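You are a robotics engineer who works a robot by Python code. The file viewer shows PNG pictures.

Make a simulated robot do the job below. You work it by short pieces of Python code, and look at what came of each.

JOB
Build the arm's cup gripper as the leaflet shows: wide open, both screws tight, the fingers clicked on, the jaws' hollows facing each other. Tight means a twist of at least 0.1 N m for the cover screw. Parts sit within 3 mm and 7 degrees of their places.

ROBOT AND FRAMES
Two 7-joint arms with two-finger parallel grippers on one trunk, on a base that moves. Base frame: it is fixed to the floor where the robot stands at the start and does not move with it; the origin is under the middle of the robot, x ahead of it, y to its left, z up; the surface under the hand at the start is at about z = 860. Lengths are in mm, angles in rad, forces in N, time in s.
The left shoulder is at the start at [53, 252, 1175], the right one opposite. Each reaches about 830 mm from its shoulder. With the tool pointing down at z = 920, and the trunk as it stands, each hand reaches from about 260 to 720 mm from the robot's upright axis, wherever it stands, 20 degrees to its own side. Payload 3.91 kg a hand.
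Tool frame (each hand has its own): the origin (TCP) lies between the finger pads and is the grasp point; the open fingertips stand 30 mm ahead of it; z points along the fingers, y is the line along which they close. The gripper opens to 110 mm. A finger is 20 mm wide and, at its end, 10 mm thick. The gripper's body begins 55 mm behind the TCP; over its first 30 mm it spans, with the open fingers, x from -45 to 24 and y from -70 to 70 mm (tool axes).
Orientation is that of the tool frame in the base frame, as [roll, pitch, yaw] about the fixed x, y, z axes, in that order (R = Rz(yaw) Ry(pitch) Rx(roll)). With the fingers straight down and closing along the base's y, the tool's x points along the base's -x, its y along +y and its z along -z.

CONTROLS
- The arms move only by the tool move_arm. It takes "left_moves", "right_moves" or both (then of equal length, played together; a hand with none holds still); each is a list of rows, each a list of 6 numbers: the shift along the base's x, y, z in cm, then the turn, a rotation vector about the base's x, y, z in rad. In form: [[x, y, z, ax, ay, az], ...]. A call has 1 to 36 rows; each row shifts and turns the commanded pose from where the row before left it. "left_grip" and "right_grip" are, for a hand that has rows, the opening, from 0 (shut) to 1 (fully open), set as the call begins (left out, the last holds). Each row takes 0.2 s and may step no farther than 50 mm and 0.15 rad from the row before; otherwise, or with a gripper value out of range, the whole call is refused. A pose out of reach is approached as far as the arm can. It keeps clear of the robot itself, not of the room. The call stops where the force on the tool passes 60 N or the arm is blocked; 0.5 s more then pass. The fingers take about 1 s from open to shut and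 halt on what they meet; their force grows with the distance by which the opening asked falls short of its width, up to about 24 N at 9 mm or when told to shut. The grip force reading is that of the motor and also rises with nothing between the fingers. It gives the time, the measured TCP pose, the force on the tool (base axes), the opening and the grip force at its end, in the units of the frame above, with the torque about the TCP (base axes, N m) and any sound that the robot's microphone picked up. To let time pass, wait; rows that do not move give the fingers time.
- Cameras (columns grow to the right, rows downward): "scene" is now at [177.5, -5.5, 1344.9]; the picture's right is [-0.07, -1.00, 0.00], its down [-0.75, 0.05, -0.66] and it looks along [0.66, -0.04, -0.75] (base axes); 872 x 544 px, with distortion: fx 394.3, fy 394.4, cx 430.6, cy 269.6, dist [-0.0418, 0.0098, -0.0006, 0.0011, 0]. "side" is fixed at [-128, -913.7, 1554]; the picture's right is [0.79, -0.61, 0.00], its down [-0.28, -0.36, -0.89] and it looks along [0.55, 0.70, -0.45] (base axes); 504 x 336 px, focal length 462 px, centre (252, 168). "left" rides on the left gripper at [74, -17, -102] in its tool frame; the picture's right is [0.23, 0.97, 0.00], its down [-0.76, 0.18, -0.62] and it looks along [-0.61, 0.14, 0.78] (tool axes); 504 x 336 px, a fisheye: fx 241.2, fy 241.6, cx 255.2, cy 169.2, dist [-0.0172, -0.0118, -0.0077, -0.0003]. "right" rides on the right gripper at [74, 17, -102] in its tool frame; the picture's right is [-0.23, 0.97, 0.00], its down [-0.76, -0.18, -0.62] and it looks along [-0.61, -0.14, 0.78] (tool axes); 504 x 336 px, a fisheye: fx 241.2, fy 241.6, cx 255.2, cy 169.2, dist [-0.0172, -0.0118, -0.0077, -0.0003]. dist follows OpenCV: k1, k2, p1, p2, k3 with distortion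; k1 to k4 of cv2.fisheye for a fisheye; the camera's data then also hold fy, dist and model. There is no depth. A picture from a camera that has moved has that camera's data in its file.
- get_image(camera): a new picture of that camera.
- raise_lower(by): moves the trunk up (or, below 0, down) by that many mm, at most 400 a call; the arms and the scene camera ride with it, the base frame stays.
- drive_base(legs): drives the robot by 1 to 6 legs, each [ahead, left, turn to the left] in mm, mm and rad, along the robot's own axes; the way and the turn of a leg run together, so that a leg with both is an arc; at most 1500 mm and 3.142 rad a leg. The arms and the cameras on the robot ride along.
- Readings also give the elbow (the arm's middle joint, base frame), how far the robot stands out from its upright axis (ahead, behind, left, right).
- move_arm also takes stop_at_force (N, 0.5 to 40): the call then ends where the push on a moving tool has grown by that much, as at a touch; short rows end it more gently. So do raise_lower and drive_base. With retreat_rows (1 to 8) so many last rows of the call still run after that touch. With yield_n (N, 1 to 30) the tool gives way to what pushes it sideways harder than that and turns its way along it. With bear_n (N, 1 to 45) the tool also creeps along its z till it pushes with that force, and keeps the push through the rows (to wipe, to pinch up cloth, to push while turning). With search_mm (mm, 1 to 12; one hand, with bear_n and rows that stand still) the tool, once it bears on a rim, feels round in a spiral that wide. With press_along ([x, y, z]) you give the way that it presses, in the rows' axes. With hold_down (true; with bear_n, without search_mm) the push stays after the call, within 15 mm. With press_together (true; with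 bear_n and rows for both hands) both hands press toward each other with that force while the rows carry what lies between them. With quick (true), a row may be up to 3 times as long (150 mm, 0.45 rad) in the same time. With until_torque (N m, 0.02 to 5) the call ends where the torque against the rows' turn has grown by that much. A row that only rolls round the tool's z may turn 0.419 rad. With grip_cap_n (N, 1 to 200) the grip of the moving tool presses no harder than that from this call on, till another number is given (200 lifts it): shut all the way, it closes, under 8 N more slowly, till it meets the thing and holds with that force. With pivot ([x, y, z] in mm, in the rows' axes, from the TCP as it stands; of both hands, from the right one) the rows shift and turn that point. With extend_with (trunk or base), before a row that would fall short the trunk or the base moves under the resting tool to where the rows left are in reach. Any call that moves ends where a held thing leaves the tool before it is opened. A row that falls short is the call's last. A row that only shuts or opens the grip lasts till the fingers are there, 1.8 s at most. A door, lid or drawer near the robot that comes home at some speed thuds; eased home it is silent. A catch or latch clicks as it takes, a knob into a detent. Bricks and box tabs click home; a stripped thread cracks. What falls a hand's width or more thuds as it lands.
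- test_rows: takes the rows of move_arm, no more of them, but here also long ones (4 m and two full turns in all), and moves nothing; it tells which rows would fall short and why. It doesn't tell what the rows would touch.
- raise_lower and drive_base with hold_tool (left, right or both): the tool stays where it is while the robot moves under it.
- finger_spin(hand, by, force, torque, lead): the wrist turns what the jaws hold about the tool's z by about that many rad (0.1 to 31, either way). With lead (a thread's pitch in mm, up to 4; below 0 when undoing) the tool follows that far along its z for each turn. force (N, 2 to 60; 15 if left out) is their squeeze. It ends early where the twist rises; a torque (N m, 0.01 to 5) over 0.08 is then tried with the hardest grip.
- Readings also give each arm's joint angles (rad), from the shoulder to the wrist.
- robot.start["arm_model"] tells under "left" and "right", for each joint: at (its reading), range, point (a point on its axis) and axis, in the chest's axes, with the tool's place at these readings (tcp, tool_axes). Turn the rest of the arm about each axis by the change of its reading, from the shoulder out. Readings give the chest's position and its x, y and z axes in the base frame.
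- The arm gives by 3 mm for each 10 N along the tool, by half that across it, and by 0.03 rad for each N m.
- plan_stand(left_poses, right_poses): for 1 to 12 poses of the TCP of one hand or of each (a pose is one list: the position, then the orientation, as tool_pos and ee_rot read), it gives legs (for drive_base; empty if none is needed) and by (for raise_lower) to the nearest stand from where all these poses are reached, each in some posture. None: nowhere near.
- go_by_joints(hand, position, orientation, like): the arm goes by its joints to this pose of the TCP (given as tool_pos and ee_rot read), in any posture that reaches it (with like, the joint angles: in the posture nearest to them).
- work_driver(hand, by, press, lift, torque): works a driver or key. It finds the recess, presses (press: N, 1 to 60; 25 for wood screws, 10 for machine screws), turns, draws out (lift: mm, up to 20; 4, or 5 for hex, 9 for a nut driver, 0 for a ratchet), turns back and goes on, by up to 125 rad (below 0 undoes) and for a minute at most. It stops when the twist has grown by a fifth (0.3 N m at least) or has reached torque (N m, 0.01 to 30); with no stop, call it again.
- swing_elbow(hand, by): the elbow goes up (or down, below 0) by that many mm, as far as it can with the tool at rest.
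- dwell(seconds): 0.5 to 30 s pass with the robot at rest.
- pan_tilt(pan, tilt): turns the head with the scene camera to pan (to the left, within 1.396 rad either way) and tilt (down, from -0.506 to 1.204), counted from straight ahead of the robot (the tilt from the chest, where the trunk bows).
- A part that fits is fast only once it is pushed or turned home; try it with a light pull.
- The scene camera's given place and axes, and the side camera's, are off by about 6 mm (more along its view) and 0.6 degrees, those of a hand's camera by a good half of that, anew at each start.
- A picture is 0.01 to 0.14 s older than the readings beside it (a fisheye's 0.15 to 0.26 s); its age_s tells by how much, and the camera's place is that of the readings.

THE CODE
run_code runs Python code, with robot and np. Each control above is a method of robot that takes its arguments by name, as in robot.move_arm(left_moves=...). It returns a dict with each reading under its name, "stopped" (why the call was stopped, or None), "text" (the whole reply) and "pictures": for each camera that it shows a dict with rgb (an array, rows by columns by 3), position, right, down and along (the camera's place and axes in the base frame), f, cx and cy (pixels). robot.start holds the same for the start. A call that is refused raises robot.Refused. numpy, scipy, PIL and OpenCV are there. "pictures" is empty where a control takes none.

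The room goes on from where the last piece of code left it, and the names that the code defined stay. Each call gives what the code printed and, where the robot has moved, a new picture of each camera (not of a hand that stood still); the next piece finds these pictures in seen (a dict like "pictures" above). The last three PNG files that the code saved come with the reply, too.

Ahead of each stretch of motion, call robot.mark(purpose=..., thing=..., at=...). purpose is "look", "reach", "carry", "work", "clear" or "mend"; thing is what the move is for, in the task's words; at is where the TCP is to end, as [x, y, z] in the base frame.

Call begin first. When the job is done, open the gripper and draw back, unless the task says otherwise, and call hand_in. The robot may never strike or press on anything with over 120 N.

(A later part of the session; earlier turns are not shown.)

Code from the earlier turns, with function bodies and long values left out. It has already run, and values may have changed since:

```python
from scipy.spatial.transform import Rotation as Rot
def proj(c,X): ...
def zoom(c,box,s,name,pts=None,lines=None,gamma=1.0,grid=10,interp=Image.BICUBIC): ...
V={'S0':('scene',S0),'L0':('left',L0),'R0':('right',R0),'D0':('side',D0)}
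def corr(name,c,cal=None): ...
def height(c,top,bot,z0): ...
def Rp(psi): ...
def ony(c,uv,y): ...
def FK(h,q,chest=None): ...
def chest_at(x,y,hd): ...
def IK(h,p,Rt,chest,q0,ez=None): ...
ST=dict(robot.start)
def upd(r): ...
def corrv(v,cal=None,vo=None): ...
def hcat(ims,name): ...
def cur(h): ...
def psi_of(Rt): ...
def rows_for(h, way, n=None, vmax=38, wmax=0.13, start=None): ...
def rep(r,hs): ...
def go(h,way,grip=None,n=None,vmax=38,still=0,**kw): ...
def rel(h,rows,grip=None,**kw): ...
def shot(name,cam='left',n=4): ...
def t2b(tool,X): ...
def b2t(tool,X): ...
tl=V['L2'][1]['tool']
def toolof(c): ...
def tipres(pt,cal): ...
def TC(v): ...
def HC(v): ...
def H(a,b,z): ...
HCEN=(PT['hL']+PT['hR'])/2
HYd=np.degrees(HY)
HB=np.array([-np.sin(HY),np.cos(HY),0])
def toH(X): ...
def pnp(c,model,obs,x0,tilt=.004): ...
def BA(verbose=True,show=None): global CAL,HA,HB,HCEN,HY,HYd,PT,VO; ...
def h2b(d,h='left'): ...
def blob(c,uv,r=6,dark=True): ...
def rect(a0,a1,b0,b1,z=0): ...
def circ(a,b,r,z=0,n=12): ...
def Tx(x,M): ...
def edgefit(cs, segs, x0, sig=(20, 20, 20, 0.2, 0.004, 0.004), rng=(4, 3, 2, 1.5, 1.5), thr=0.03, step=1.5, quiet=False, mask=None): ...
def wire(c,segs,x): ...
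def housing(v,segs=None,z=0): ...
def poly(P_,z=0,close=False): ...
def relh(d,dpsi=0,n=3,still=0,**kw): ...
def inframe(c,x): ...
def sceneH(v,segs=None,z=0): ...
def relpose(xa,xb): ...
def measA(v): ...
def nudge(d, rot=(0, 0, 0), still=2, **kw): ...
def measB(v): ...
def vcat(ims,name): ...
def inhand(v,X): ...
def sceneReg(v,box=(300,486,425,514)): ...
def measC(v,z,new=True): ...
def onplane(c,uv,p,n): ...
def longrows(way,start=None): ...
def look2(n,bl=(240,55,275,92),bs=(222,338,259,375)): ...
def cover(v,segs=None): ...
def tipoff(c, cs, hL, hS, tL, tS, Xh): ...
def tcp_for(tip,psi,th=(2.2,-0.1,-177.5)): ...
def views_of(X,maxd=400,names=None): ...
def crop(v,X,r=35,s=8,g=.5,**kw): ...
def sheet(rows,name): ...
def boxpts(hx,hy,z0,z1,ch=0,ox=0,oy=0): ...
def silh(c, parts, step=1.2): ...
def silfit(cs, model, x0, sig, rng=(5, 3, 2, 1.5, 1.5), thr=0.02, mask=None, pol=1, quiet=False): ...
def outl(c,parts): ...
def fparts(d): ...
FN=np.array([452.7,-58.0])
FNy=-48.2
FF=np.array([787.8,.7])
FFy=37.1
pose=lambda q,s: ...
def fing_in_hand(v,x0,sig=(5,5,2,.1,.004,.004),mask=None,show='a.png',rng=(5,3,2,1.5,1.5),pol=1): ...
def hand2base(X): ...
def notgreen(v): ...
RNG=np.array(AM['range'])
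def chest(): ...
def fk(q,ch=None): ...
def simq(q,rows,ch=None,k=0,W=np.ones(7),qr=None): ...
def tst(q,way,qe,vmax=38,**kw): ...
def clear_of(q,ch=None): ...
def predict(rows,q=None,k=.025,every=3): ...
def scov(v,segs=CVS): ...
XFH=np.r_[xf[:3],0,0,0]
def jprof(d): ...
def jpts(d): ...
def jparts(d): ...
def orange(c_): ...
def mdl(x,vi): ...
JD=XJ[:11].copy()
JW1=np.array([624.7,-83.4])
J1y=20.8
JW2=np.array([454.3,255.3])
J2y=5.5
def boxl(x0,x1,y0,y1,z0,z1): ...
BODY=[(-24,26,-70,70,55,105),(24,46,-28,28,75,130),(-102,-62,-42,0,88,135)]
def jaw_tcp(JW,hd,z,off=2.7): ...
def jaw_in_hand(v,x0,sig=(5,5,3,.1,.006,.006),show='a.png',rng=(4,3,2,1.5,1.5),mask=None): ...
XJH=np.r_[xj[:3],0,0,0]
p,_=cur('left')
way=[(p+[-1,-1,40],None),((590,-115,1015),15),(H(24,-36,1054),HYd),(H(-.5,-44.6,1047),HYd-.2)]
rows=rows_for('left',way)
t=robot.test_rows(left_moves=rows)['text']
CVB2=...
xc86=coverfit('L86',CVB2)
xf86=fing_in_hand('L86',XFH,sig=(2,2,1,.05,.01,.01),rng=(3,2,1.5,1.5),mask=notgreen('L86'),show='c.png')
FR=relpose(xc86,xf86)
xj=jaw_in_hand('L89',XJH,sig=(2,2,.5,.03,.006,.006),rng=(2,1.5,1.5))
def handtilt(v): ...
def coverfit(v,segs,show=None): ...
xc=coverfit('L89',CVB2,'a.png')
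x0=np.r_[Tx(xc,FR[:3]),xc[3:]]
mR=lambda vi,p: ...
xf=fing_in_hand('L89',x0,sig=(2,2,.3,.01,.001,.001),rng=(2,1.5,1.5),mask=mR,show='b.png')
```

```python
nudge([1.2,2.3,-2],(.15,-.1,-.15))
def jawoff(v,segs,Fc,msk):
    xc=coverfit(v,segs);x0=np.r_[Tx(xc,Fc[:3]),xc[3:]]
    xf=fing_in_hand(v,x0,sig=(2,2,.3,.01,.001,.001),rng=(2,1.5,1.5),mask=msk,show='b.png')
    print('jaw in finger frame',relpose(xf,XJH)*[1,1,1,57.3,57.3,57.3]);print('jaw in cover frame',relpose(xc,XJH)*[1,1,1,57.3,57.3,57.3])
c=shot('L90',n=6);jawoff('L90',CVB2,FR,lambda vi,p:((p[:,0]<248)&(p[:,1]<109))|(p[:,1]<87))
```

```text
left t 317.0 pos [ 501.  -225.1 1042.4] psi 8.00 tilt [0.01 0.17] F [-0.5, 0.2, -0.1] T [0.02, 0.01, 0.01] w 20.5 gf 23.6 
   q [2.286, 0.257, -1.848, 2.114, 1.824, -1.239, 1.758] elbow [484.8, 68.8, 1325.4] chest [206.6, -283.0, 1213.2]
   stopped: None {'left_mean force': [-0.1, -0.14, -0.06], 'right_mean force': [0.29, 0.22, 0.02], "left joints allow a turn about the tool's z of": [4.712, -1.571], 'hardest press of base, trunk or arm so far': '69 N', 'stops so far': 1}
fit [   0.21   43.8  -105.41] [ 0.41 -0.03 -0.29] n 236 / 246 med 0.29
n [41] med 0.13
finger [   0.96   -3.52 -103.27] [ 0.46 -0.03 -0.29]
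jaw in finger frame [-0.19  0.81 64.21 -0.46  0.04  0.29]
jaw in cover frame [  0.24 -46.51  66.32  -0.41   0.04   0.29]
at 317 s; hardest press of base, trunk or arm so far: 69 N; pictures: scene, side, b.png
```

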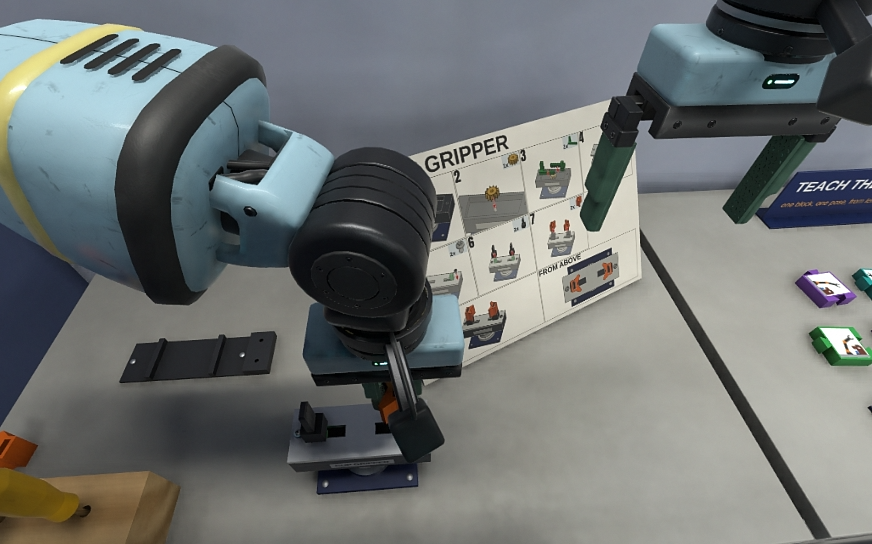

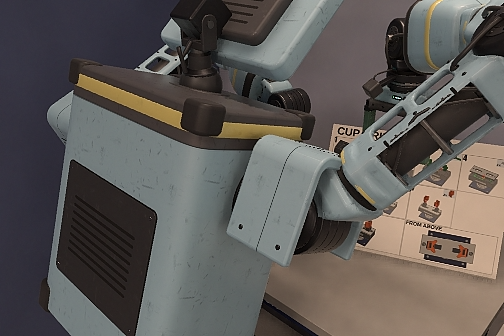

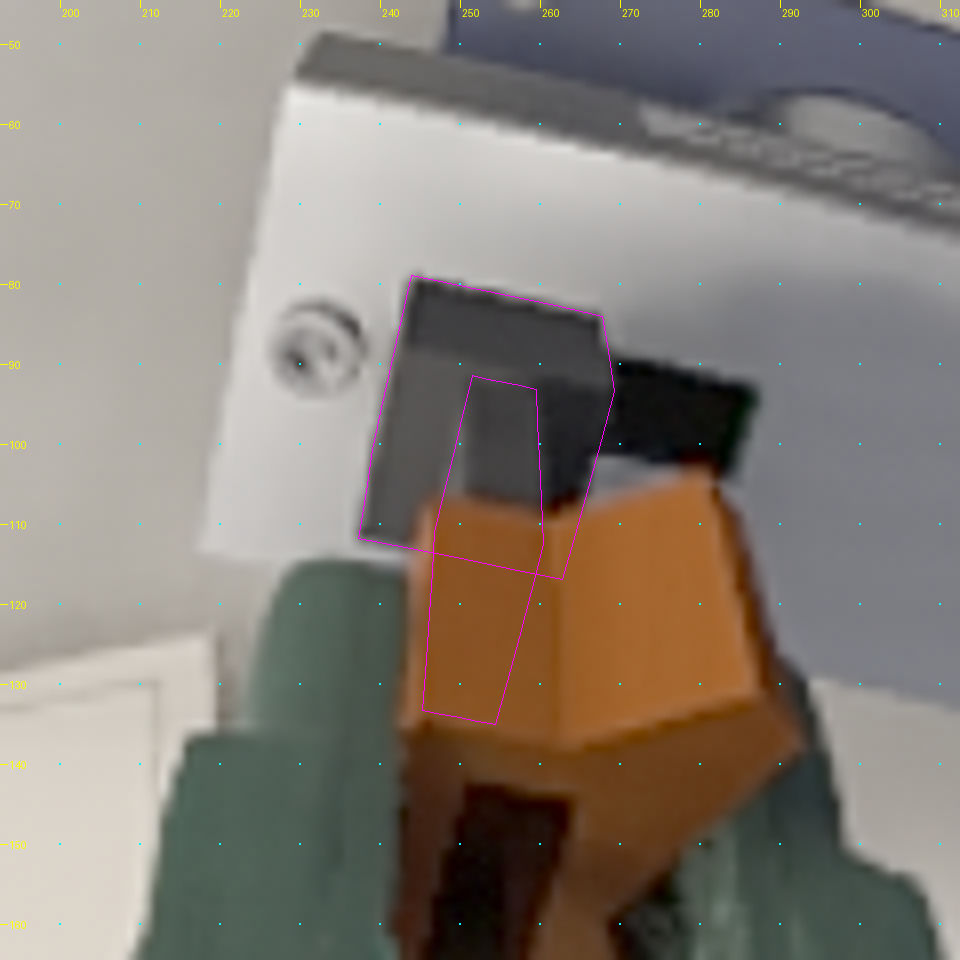

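```python
robot.mark(purpose='work',thing='first jaw onto the right finger',at=H(0,-44.6,1003).tolist())
r=rel('left',[(-.5*HB+[0,0,-1.5]).tolist()+[0,0,.004],[0,0,-1.5],[0,0,-2],[0,0,-3]]+[[0,0,-5]]*5+[[0,0,-3]]+[[0,0,-2]]*4,stop_at_force=6)
c=shot('L91',n=6);xc=coverfit('L91',CVB2,'b.png')
xj=jaw_in_hand('L91',XJH,sig=(1,1,2,.03,.006,.006),rng=(2,1.5,1.5));print('jaw in cover frame',relpose(xc,xj)*[1,1,1,57.3,57.3,57.3])
```

```text
left t 320.3 pos [ 501.4 -225.1 1004.5] psi 8.11 tilt [0.01 0.17] F [-0.2, -0.3, 0.7] T [-0.02, 0.01, 0.0] w 20.5 gf 23.1 
   q [2.231, 0.23, -1.922, 2.114, 1.731, -1.178, 1.791] elbow [493.8, 59.9, 1307.8] chest [206.1, -283.0, 1213.9]
   stopped: stopped in row 14 (left hand): the force on the tool changed by as much as was asked; the commanded pose now lies on the row's line, as far along as the tool got {"left joints allow a turn about the tool's z of": [4.712, -1.222], 'hardest press of base, trunk or arm so far': '69 N', 'stops so far': 1, 'stopped in row 14 (left hand)': "the force on the tool changed by as much as was asked; the commanded pose now lies on the row's line, as far along as the tool got"}
fit [  0.61  44.76 -67.13] [ 0.1  -0.03 -0.29] n 171 / 246 med 0.19
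n [86] med 0.13
jaw [ -0.16  -2.92 -38.43] [-0.11 -0.47  0.03]
jaw in cover frame [ -0.71 -47.7   28.67  -0.21  -0.43   0.32]
at 320 s; hardest press of base, trunk or arm so far: 69 N; pictures: scene, left, side, b.png, a.png
```

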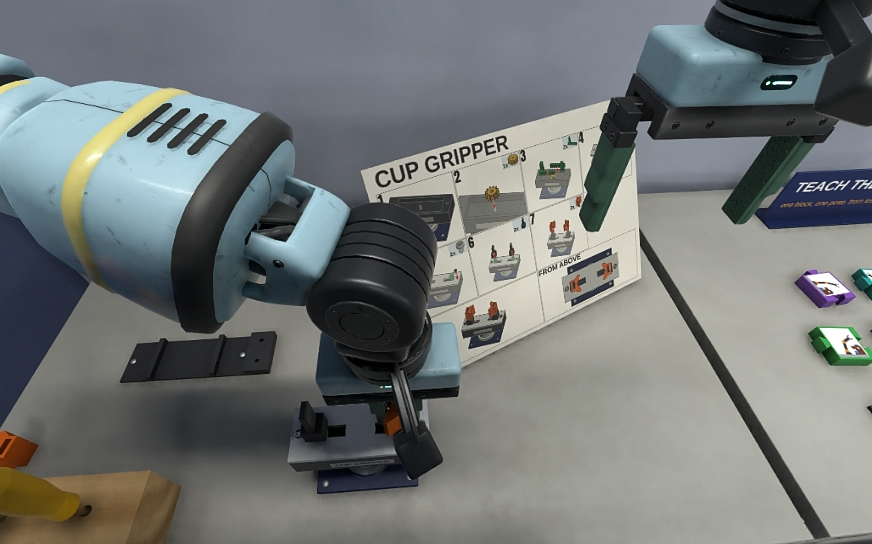

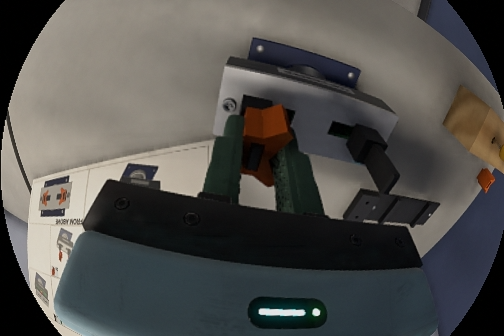

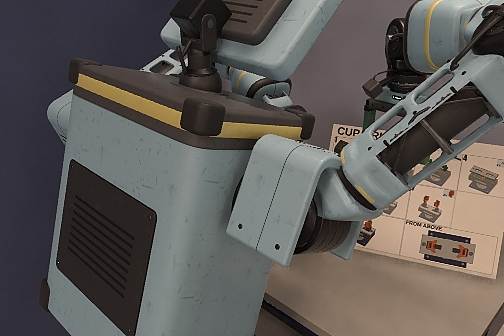

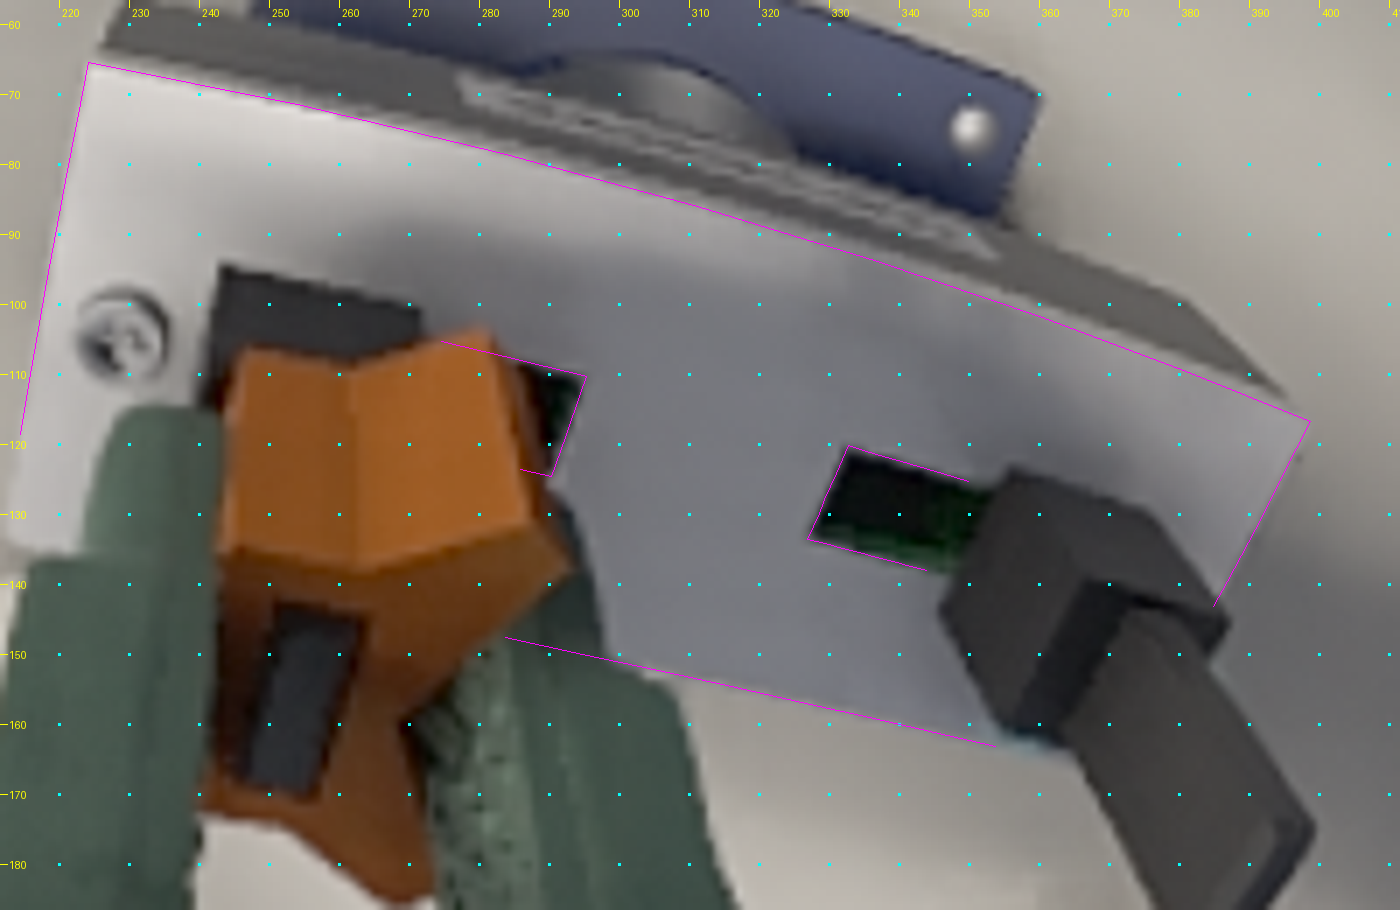

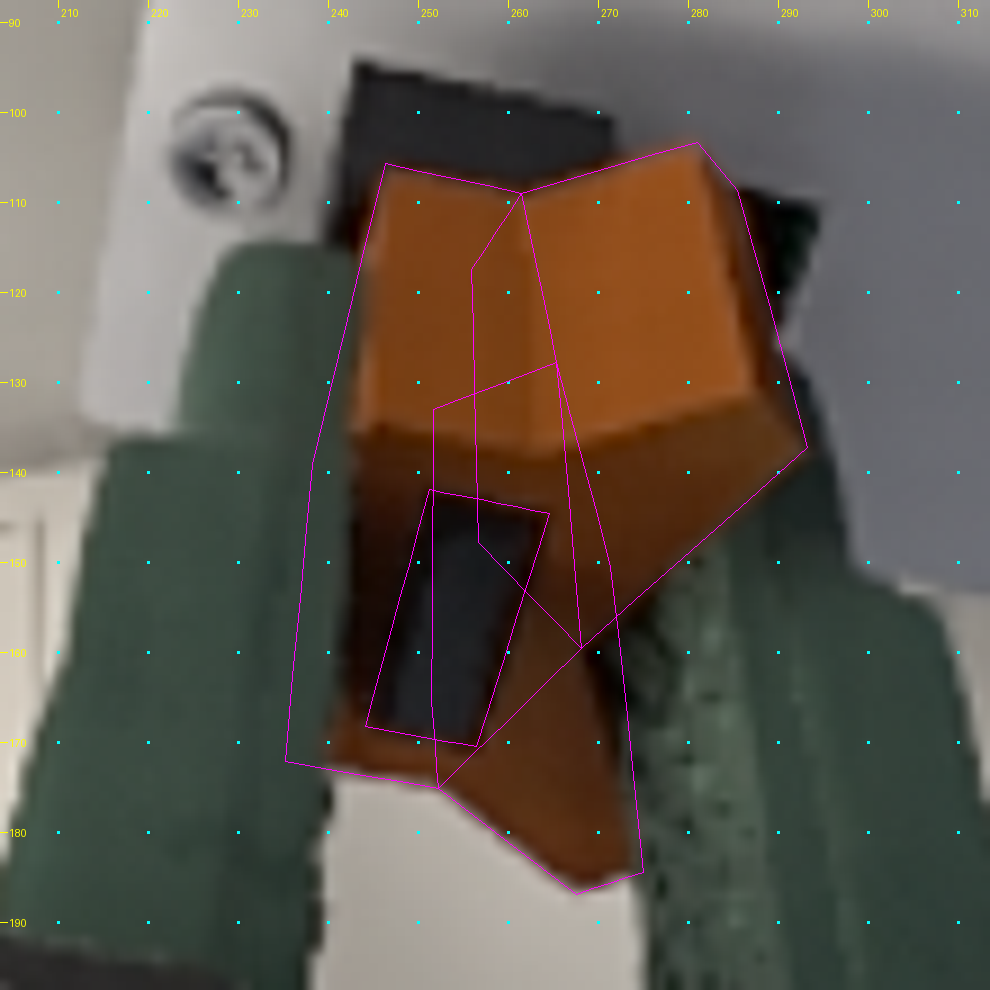

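```python
r=rel('left',[[0,0,-2]]*4+[[0,0,-1.5]],stop_at_force=16)
c=shot('L92',n=6);xc=coverfit('L92',CVB2)
xj=jaw_in_hand('L92',XJH,sig=(1,1,2,.03,.006,.006),rng=(2,1.5,1.5));print('jaw in cover frame',relpose(xc,xj)*[1,1,1,57.3,57.3,57.3])
hcat([zoom(V[v][1],(220,85,300,195),9,None,gamma=.5) for v in ('L91','L92')],'b.png')
```

```text
left t 321.8 pos [ 501.8 -225.3 1004.7] psi 8.00 tilt [-0.01  0.29] F [-1.5, -0.1, 1.1] T [0.01, 0.05, -0.02] w 20.5 gf 24.1 
   q [2.225, 0.232, -1.918, 2.11, 1.733, -1.183, 1.787] elbow [493.2, 61.0, 1306.6] chest [205.9, -283.0, 1213.8]
   stopped: stopped in row 5 (left hand): the force on the tool changed by as much as was asked; the commanded pose now lies on the row's line, as far along as the tool got {"left joints allow a turn about the tool's z of": [4.712, -1.222], 'hardest press of base, trunk or arm so far': '69 N', 'stops so far': 1, 'stopped in row 5 (left hand)': "the force on the tool changed by as much as was asked; the commanded pose now lies on the row's line, as far along as the tool got"}
fit [  0.11  45.03 -67.62] [ 0.09 -0.03 -0.4 ] n 174 / 246 med 0.18
n [87] med 0.13
jaw [ -0.08  -2.88 -38.54] [-0.02 -0.4   0.08]
jaw in cover frame [ -0.06 -47.93  29.05  -0.11  -0.36   0.48]
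at 322 s; hardest press of base, trunk or arm so far: 69 N; pictures: scene, side, a.png, b.png
```

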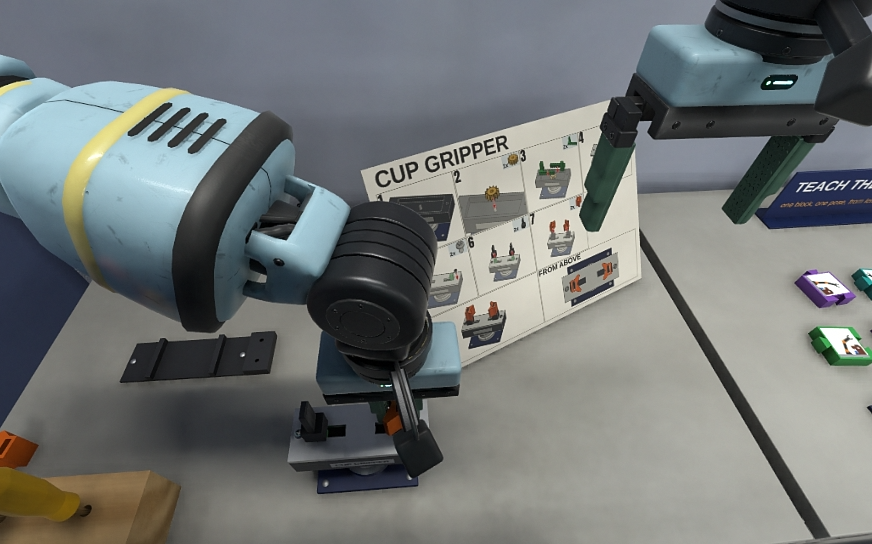

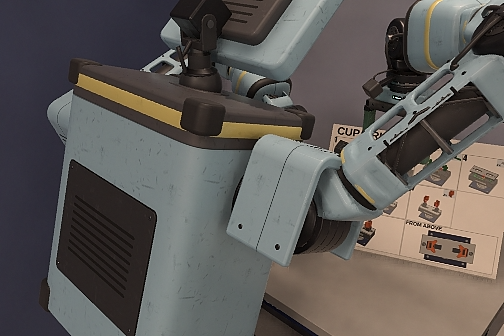

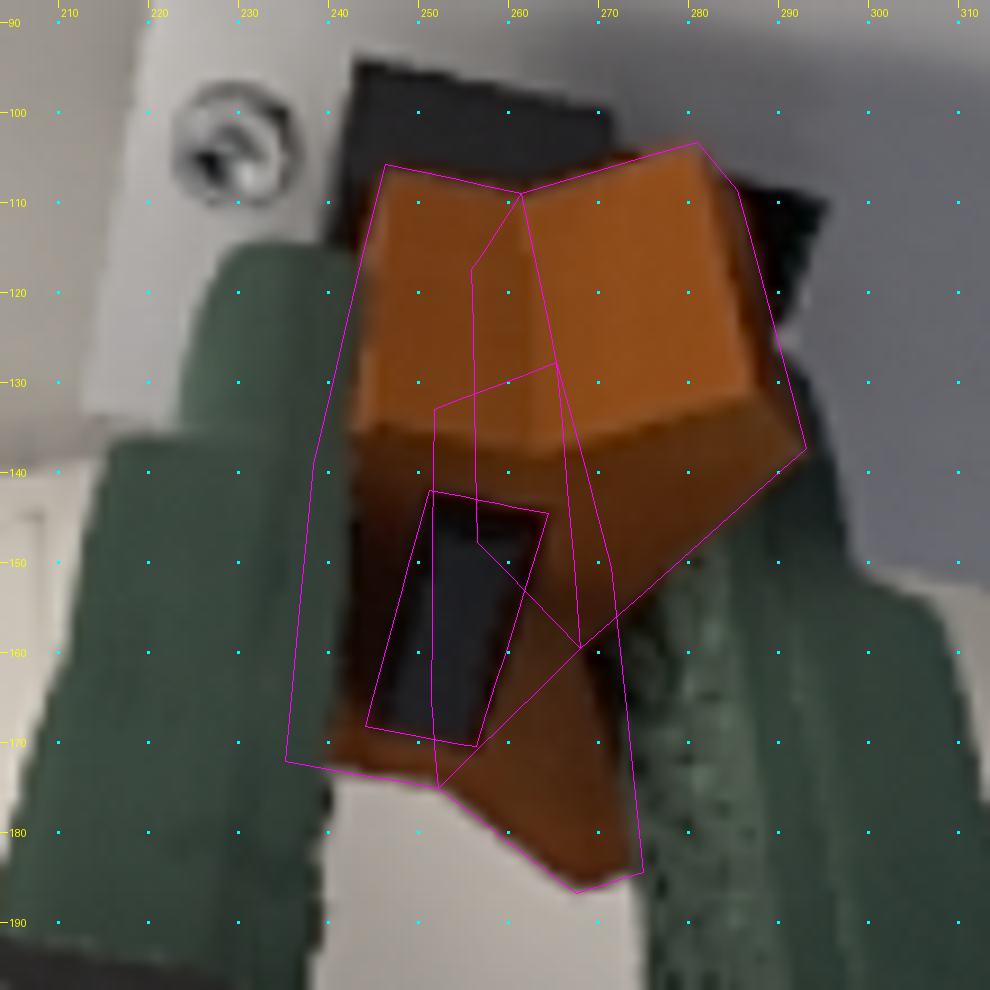

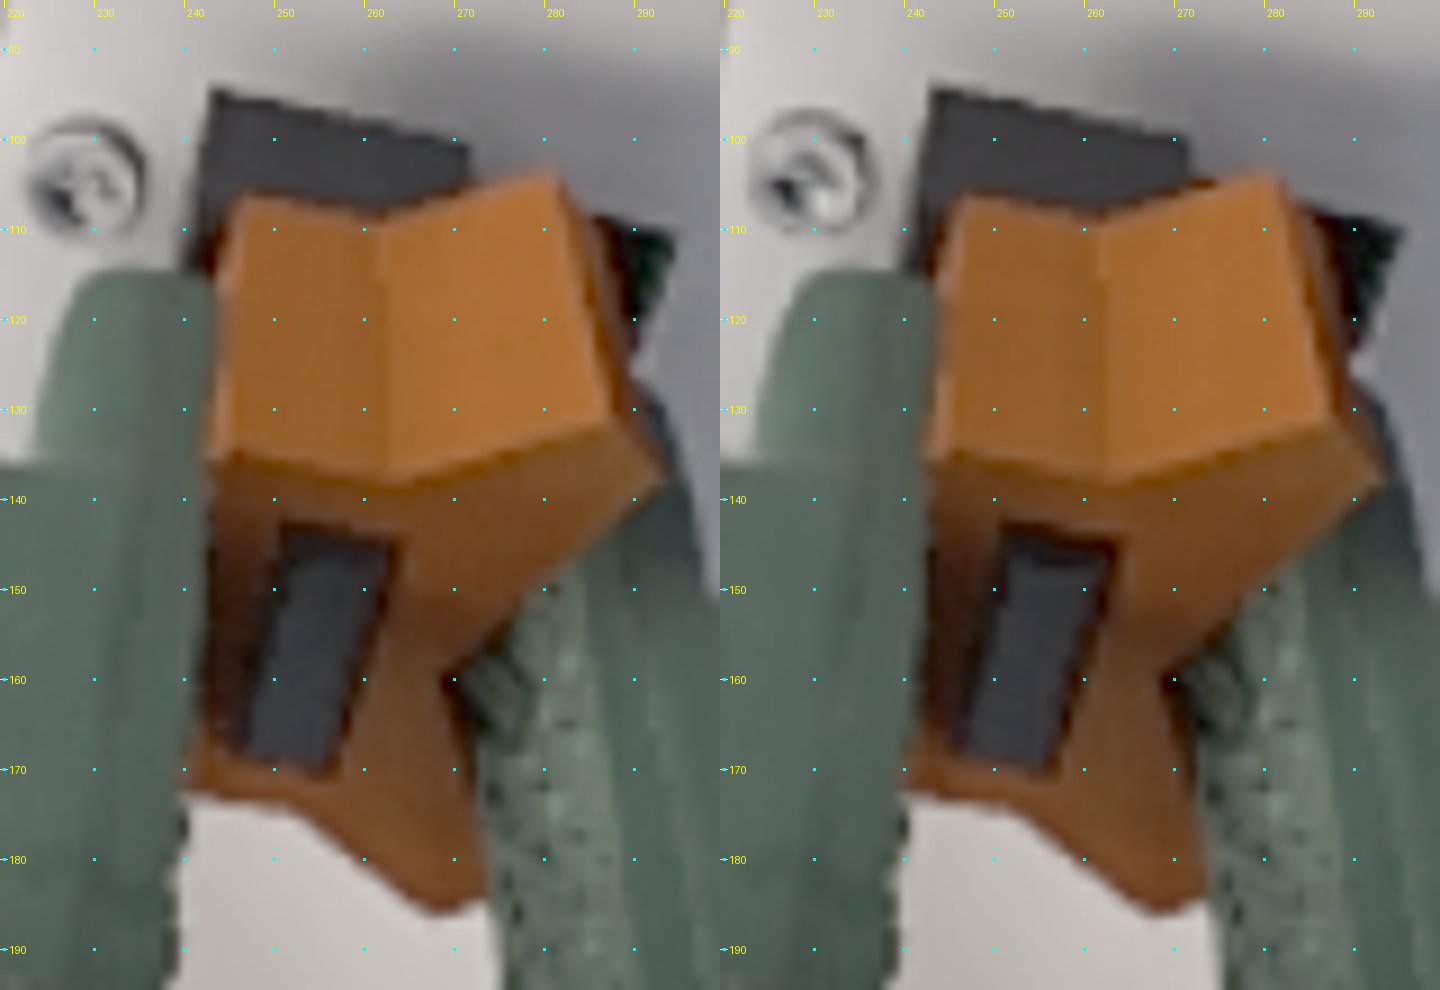

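```python
cs=shot('S92','scene',n=10)
# refit the part heights from the close views, with the table's depth taken from the same views
def mdlF(x,vi): return [Tx([x[5+4*vi],x[6+4*vi],x[7+4*vi],x[8+4*vi],*tl[vi]],P_) for P_ in [boxpts(x[0],x[0],0,x[1]),boxpts(x[2],x[3],x[1]-1,x[4],ch=.8)]]
vs=['L68','L81','L66','L11','L10','L52','L9','L14'];tl=[handtilt(v) if 'tool' in V[v][1] else np.zeros(2) for v in vs]
x0=[10.78,24.4,8.87,3.25,61.3];sg=[2,3,2,2,3]
for v,w in zip(vs,[0,1,0,1,1,1,0,0]):
    x0+=list(inhand(v,np.r_[[FN,FF][w],859]))+[np.radians([FNy,FFy][w]-psi_of(toolof(V[v][1])[1]))];sg+=[3,3,1,.03]
x=silfit([HC(v) for v in vs],mdlF,x0,sg,rng=(4,3,2,1.5,1.2));print('finger dims',x[:5],(x-np.array(x0))[7::4])
def mdlJ(x,vi): return [Tx([x[11+4*vi],x[12+4*vi],x[13+4*vi],x[14+4*vi],*tl[vi]],P_) for P_ in jparts(x[:11])]
vs=['L87','L44','L45','L46','L26','L49'];tl=[handtilt(v) if 'tool' in V[v][1] else np.zeros(2) for v in vs]
x0=list(JD);sg=[1]*8+[.01,.01,3]
for v in vs:
    x0+=list(inhand(v,np.r_[JW1,859]))+[np.radians(J1y-psi_of(toolof(V[v][1])[1]))];sg+=[3,3,1,.03]
x=silfit([HC(v) for v in vs],mdlJ,x0,sg,rng=(4,3,2,1.5,1.2),pol=0);print('jaw dims',x[:11],(x-np.array(x0))[13::4])
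zoom(cs,(365,390,425,445),16,'a.png',gamma=.5)
sheet([[crop('L11',np.r_[FF,915],r=25,s=14,g=.45),crop('L84',H(0,47,995),r=25,s=14,g=.45)]],'b.png')
```

```text
n [131, 127, 91, 168, 129, 122, 112, 102] med 0.12
finger dims [10.72 24.74  8.83  3.31 61.06] [-0.44 -0.27  0.44 -0.82 -1.28  0.23  0.86  0.33]
n [155, 151, 172, 172, 92, 90] med 0.09
jaw dims [12.69  7.71  2.03 19.53 12.99 16.49 16.75  7.99  8.87  3.54 35.21] [-0.53  0.81 -0.94 -0.95  0.64  0.15]
at 322 s; hardest press of base, trunk or arm so far: 69 N; pictures: a.png, b.png
```

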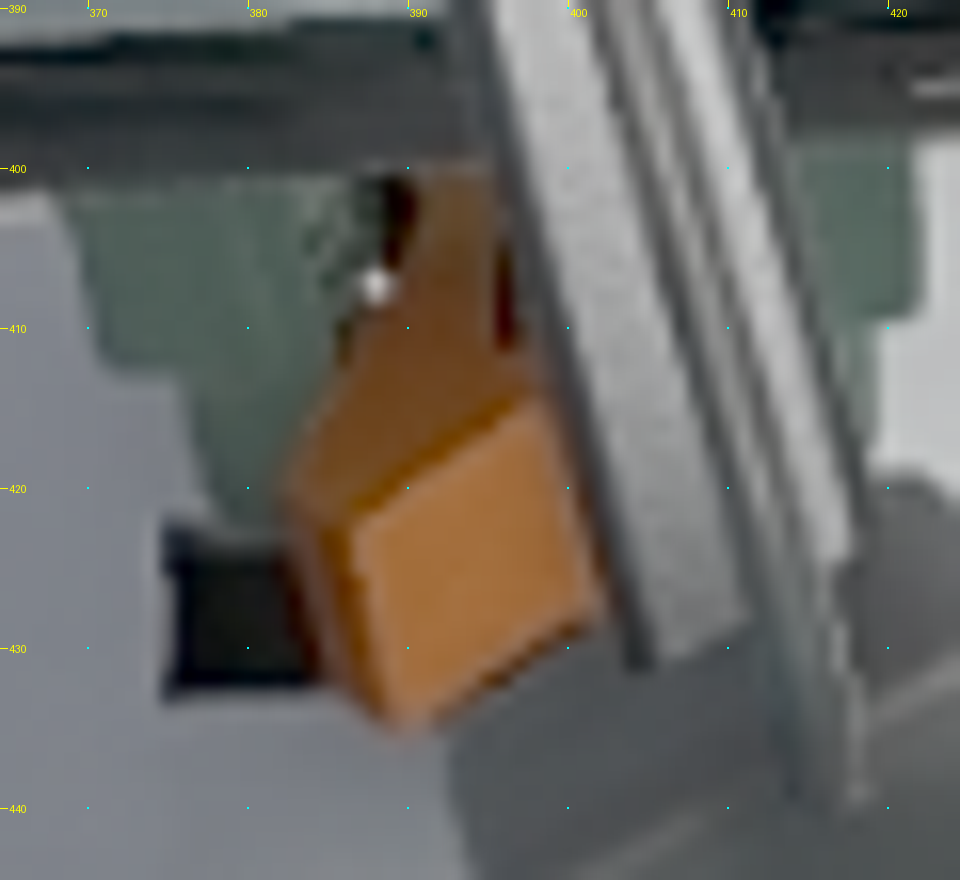

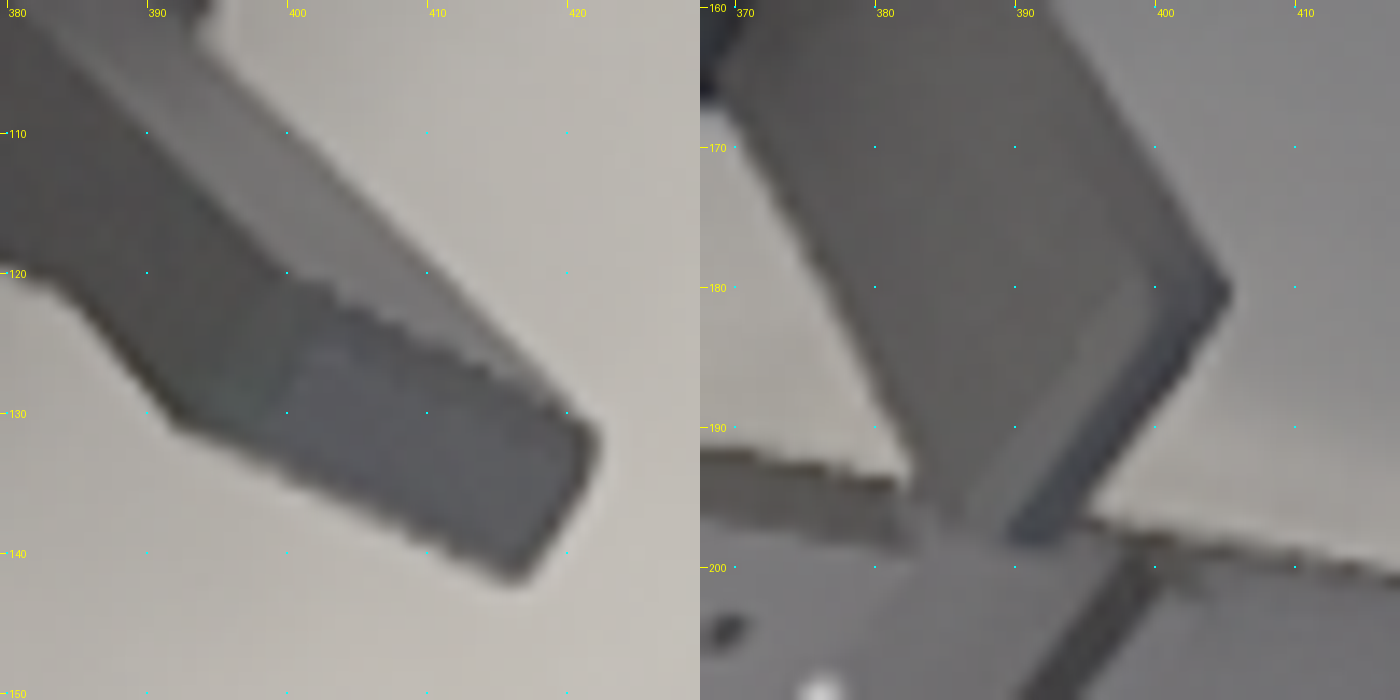

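```python
p,_=cur('left');P2=J2y-180
def body_clear(pos,psi):
    pts=[]
    for b in BODY+[(-45,45,-45,45,105,150),(-10,10,-42,42,-33,55)]:
        g=np.stack(np.meshgrid(np.linspace(b[0],b[1],7),np.linspace(b[2],b[3],11),[b[4]]),-1).reshape(-1,3);pts.append(g)
    W=Tx(np.r_[pos,np.radians(psi),0,0],np.concatenate(pts));o=[]
    for cx,cy,top,rad in ((382,172,1083,32),(392,86,1053,17)):
        o.append(np.hypot(np.maximum(0,np.hypot(W[:,0]-cx,W[:,1]-cy)-rad),np.maximum(0,W[:,2]-top)).min())
    return np.round(o)
def predict(rows,q=None,k=.025,every=3):
    Q=simq(ST['left_joint angles'] if q is None else q,rows,k=k)
    for i in list(range(0,len(Q)-1,every))+[len(Q)-1]:
        x_,R_,P_,_=fk(Q[i]);print(i,np.round(x_),round(psi_of(R_)),'elbow',np.round(P_[3]),'arm',np.round(clear_of(Q[i])),'hand',body_clear(x_,psi_of(R_)),'lim',np.round(np.minimum(Q[i]-RNG[:,0],RNG[:,1]-Q[i]).min(),2))
    print(np.round(Q[-1],2));return Q[-1]
way=[(p+[0,0,42],None),((530,-110,1062),-40),((545,60,1055),-100),((535,205,1025),-150),((490,258,1000),P2)]
rows=rows_for('left',way);print(len(rows))
way2=[(jaw_tcp(JW2,J2y,950),P2),(jaw_tcp(JW2,J2y,898),P2)]
rows2=rows_for('left',way2,start=(np.array(way[-1][0],float),Rp(P2)))
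print(robot.test_rows(left_moves=longrows(way+way2))['text'])
for k in (0,.03): predict(rows+rows2,k=k)
```

```text
32
every row is in reach
0 [ 501. -225. 1004.] 8 elbow [ 494.   62. 1306.] arm [219. 216.] hand [310. 239.] lim 0.4
3 [ 502. -223. 1049.] 7 elbow [ 483.   71. 1329.] arm [227. 226.] hand [309. 243.] lim 0.41
6 [ 513. -184. 1058.] -9 elbow [ 468.  112. 1323.] arm [214. 221.] hand [277. 216.] lim 0.38
9 [ 527. -125. 1061.] -34 elbow [ 440.  166. 1307.] arm [196. 214.] hand [225. 174.] lim 0.35
12 [ 534.  -73. 1061.] -54 elbow [ 409.  206. 1293.] arm [185. 212.] hand [168. 134.] lim 0.34
15 [ 540.  -19. 1059.] -73 elbow [ 373.  239. 1278.] arm [178. 213.] hand [123. 113.] lim 0.35
18 [ 544.   37. 1056.] -92 elbow [ 336.  264. 1264.] arm [174. 211.] hand [113.  90.] lim 0.38
21 [ 544.   93. 1051.] -111 elbow [ 300.  281. 1251.] arm [164. 209.] hand [81. 80.] lim 0.44
24 [ 541.  151. 1040.] -130 elbow [ 267.  293. 1238.] arm [154. 211.] hand [ 57. 110.] lim 0.47
27 [ 535.  203. 1025.] -149 elbow [ 241.  299. 1228.] arm [147. 218.] hand [ 74. 129.] lim 0.48
30 [ 505.  246. 1007.] -168 elbow [ 202.  303. 1215.] arm [139. 220.] hand [ 59. 116.] lim 0.35
33 [478. 258. 990.] -174 elbow [ 174.  303. 1206.] arm [128. 214.] hand [ 37. 104.] lim 0.2
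36 [453. 258. 911.] -174 elbow [ 163.  302. 1197.] arm [ 80. 174.] hand [16. 92.] lim 0.21
37 [453. 258. 897.] -174 elbow [ 168.  302. 1196.] arm [ 76. 171.] hand [16. 92.] lim 0.21
[ 2.01  1.58 -2.07  1.95  1.43 -1.22 -2.79]
0 [ 501. -225. 1004.] 8 elbow [ 494.   62. 1306.] arm [219. 216.] hand [310. 239.] lim 0.4
3 [ 502. -223. 1049.] 7 elbow [ 494.   82. 1285.] arm [202. 204.] hand [309. 243.] lim 0.41
6 [ 513. -184. 1058.] -9 elbow [ 482.  123. 1252.] arm [170. 183.] hand [276. 216.] lim 0.38
9 [ 527. -125. 1061.] -34 elbow [ 453.  174. 1225.] arm [139. 167.] hand [225. 174.] lim 0.35
12 [ 534.  -73. 1061.] -54 elbow [ 420.  211. 1208.] arm [125. 163.] hand [168. 134.] lim 0.3
15 [ 540.  -19. 1059.] -73 elbow [ 382.  241. 1198.] arm [117. 170.] hand [123. 113.] lim 0.27
18 [ 544.   37. 1056.] -92 elbow [ 343.  265. 1194.] arm [124. 179.] hand [113.  90.] lim 0.27
21 [ 544.   93. 1051.] -111 elbow [ 305.  282. 1193.] arm [128. 188.] hand [81. 80.] lim 0.28
24 [ 541.  151. 1040.] -130 elbow [ 269.  293. 1194.] arm [131. 198.] hand [ 57. 110.] lim 0.32
27 [ 535.  203. 1025.] -149 elbow [ 242.  299. 1196.] arm [134. 210.] hand [ 74. 129.] lim 0.37
30 [ 505.  246. 1007.] -168 elbow [ 201.  303. 1200.] arm [135. 218.] hand [ 59. 116.] lim 0.35
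33 [478. 258. 990.] -174 elbow [ 174.  303. 1204.] arm [128. 213.] hand [ 37. 104.] lim 0.2
36 [453. 258. 911.] -174 elbow [ 164.  302. 1200.] arm [ 80. 174.] hand [16. 92.] lim 0.21
37 [453. 258. 897.] -174 elbow [ 168.  302. 1197.] arm [ 76. 171.] hand [16. 92.] lim 0.21
[ 1.54  1.57 -1.59  1.95  1.43 -1.22 -2.79]
at 322 s; hardest press of base, trunk or arm so far: 69 N; pictures: scene, side
```

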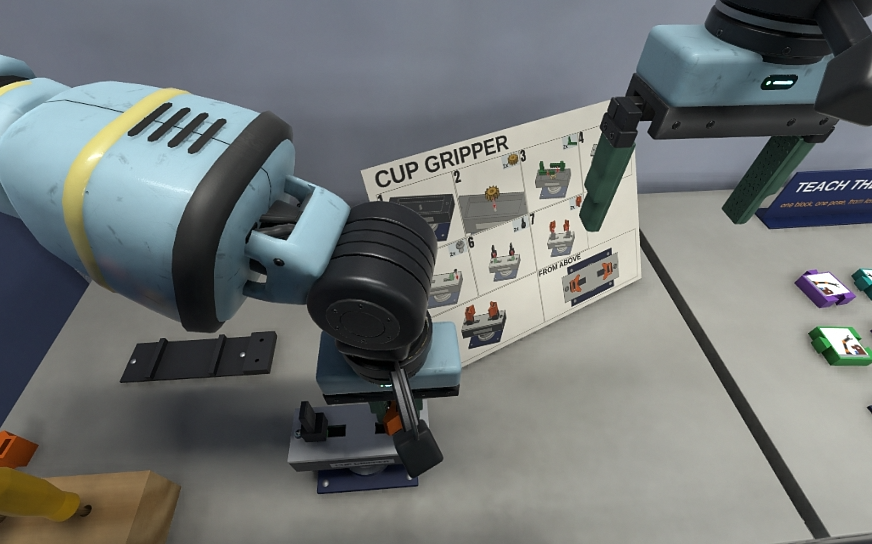

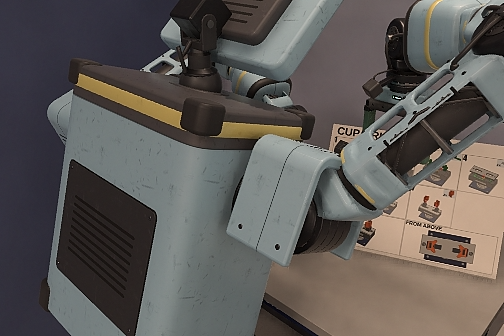

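```python
way=[(p+[0,0,42],None),((530,-110,1062),-40),((545,60,1055),-100),((535,205,1020),-150),((468,258,962),P2)]
rows=rows_for('left',way);print(len(rows));predict(rows,every=2)
robot.mark(purpose='clear',thing='first jaw',at=(p+[0,0,42]).tolist())
rel('left',[[0,0,0]],grip=40/110)
c=shot('L93',n=6)
robot.mark(purpose='reach',thing='second jaw',at=jaw_tcp(JW2,J2y,903).tolist())
go('left',way,still=3)
c=shot('L94',n=6);cs=shot('S94','scene',n=8)
xj=jaw_in_hand('L94',np.r_[inhand('L94',np.r_[JW2,859]),np.pi,0,0]);print(inhand('L94',np.r_[JW2,859]),clear_of(ST['left_joint angles']))
```

```text
32
0 [ 501. -225. 1004.] 8 elbow [ 494.   62. 1306.] arm [219. 216.] hand [310. 239.] lim 0.4
2 [ 501. -225. 1042.] 8 elbow [ 492.   76. 1300.] arm [211. 211.] hand [310. 243.] lim 0.41
4 [ 504. -215. 1053.] 4 elbow [ 491.   91. 1282.] arm [197. 201.] hand [301. 237.] lim 0.4
6 [ 513. -184. 1058.] -9 elbow [ 481.  123. 1261.] arm [176. 188.] hand [276. 216.] lim 0.38
8 [ 523. -144. 1061.] -26 elbow [ 462.  158. 1242.] arm [154. 177.] hand [253. 197.] lim 0.35
10 [ 530. -107. 1061.] -41 elbow [ 441.  187. 1226.] arm [139. 170.] hand [203. 156.] lim 0.34
12 [ 534.  -73. 1061.] -54 elbow [ 419.  211. 1215.] arm [130. 168.] hand [168. 134.] lim 0.33
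14 [ 538.  -37. 1060.] -66 elbow [ 394.  233. 1207.] arm [124. 170.] hand [137. 115.] lim 0.3
16 [ 542.   -0. 1058.] -79 elbow [ 369.  251. 1201.] arm [123. 177.] hand [114. 109.] lim 0.29
18 [ 544.   37. 1056.] -92 elbow [ 342.  266. 1198.] arm [127. 182.] hand [113.  90.] lim 0.28
20 [ 544.   74. 1053.] -104 elbow [ 317.  277. 1196.] arm [129. 186.] hand [87. 84.] lim 0.29
22 [ 543.  112. 1048.] -117 elbow [ 292.  287. 1196.] arm [131. 192.] hand [71. 84.] lim 0.3
24 [ 541.  151. 1039.] -130 elbow [ 269.  293. 1195.] arm [132. 198.] hand [ 57. 110.] lim 0.33
26 [ 537.  187. 1027.] -143 elbow [ 250.  297. 1195.] arm [132. 205.] hand [ 72. 124.] lim 0.36
28 [ 528.  218. 1011.] -155 elbow [ 230.  300. 1196.] arm [130. 209.] hand [ 74. 125.] lim 0.42
30 [490. 246. 980.] -168 elbow [ 189.  303. 1200.] arm [118. 202.] hand [ 44. 106.] lim 0.35
32 [467. 258. 961.] -174 elbow [ 166.  302. 1204.] arm [108. 197.] hand [26. 98.] lim 0.2
[ 1.61  1.59 -1.46  1.97  1.51 -1.41 -2.8 ]
left t 322.4 pos [ 501.4 -224.4 1004.1] psi 8.11 tilt [-0.01  0.29] F [0.0, -1.1, -0.1] T [0.04, -0.05, 0.01] w 39.5 gf 0.1 
   q [2.224, 0.234, -1.92, 2.11, 1.73, -1.182, 1.785] elbow [495.8, 62.6, 1306.4] chest [206.3, -282.9, 1213.9]
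   stopped: None {'left_mean force': [-0.62, -0.02, 0.6], 'right_mean force': [-0.16, -0.04, 0.05], "left joints allow a turn about the tool's z of": [4.712, -1.222], 'hardest press of base, trunk or arm so far': '69 N', 'stops so far': 1}
left t 329.5 pos [467.5 259.2 962.6] psi -174.44 tilt [0.09 0.01] F [-0.3, 0.6, 0.1] T [-0.02, 0.0, 0.0] w 39.5 gf 0.1 
   q [2.023, 1.585, -1.878, 1.963, 1.501, -1.414, -2.801] elbow [169.0, 302.4, 1201.6] chest [206.7, -283.7, 1216.5]
   stopped: None {'left_mean force': [-0.07, -0.13, -0.49], 'right_mean force': [-0.34, 0.0, 0.29], "left joints allow a turn about the tool's z of": [0.175, -5.76], 'hardest press of base, trunk or arm so far': '69 N', 'stops so far': 1}
n [103] med 0.13
jaw [  14.84   -0.76 -102.23] [180.51   0.29  -0.05]
[  13.74    1.95 -102.81] [110.1  198.33]
at 330 s; hardest press of base, trunk or arm so far: 69 N; pictures: scene, left, side, a.png
```

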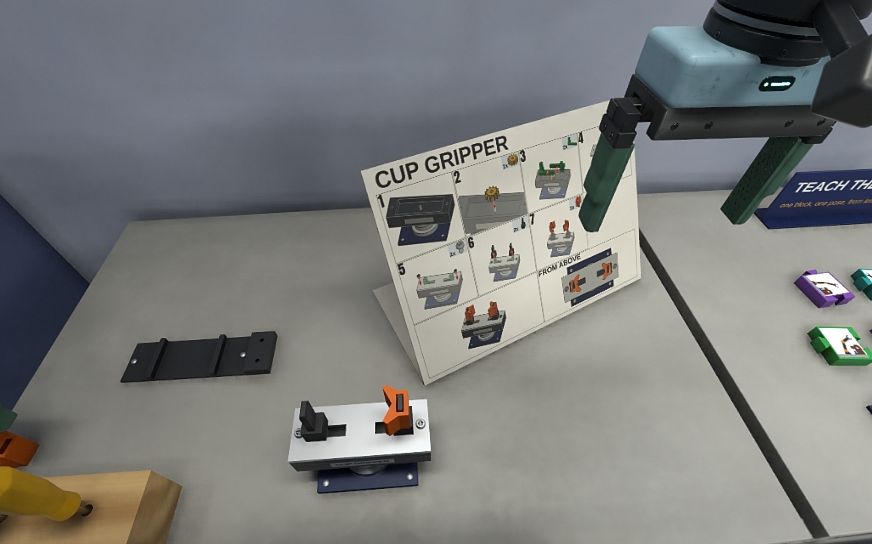

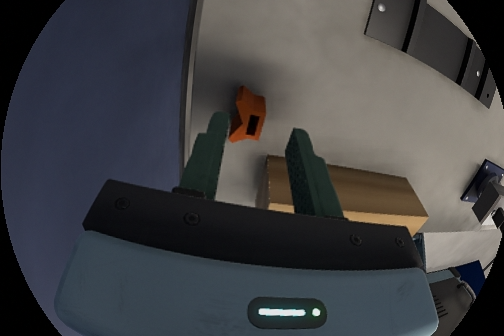

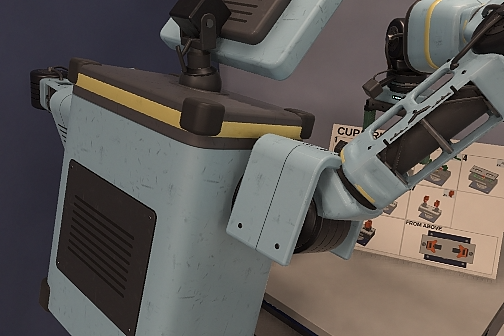

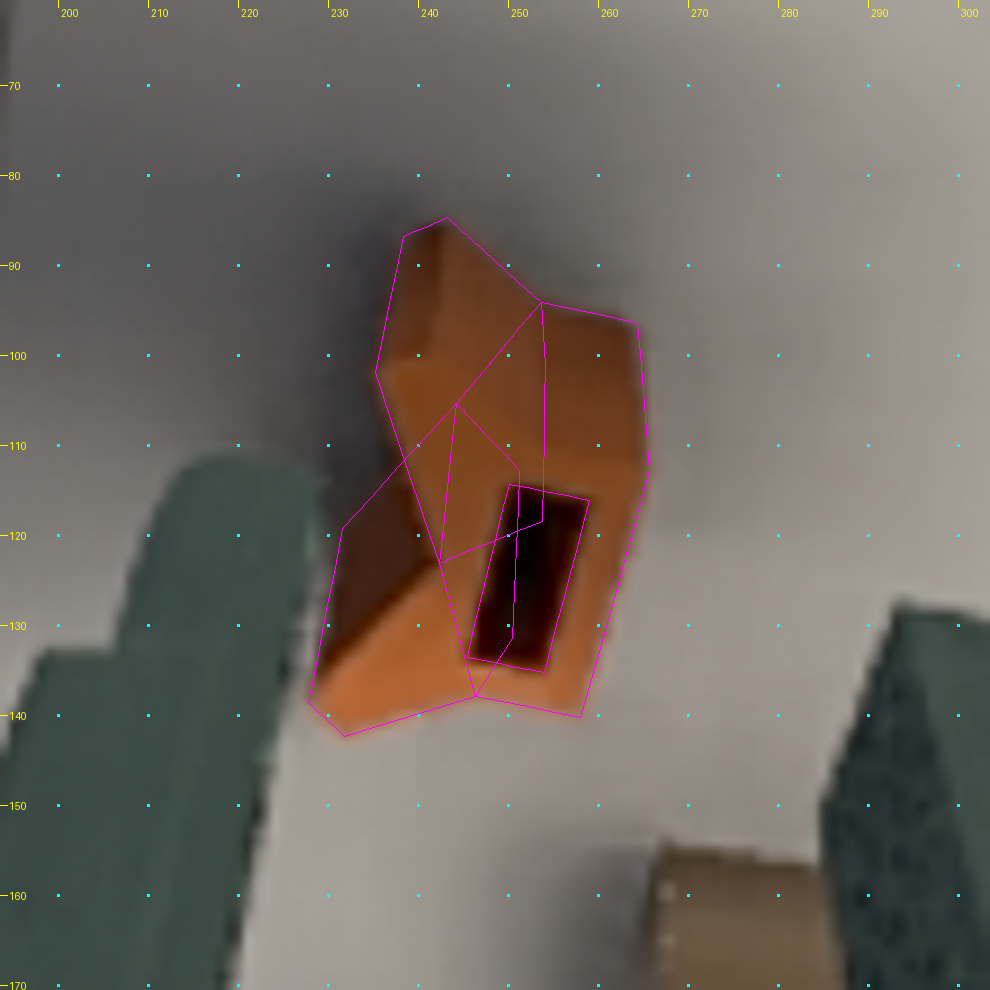

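```python
T=hand2base([xj[0]-.4,xj[1]-2.9,xj[2]]);print(T)
go('left',[(T+[0,0,78],P2+.5),(T+[0,0,50],P2+.5)],vmax=15,still=3)
c=shot('L95',n=6)
xj=jaw_in_hand('L95',[.4,2.9,-50,np.pi,0,0]);print(clear_of(ST['left_joint angles']))
```

```text
[452.76 261.61 860.38]
left t 331.4 pos [453.1 261.8 909.8] psi -174.04 tilt [-0.23  0.26] F [0.4, 0.6, -0.3] T [0.0, 0.01, 0.04] w 39.5 gf 0.0 
   q [1.916, 1.585, -1.937, 1.944, 1.449, -1.262, -2.801] elbow [165.1, 302.8, 1198.9] chest [206.7, -283.7, 1216.5]
   stopped: None {'left_mean force': [-0.25, 0.16, -0.05], 'right_mean force': [-0.15, -0.14, -0.02], "left joints allow a turn about the tool's z of": [0.175, -5.76], 'hardest press of base, trunk or arm so far': '69 N', 'stops so far': 1}
n [153] med 0.13
jaw [  0.99   3.13 -50.25] [180.02  -0.08   0.22]
[ 83.53 177.98]
at 331 s; hardest press of base, trunk or arm so far: 69 N; pictures: scene, left, side, a.png
```

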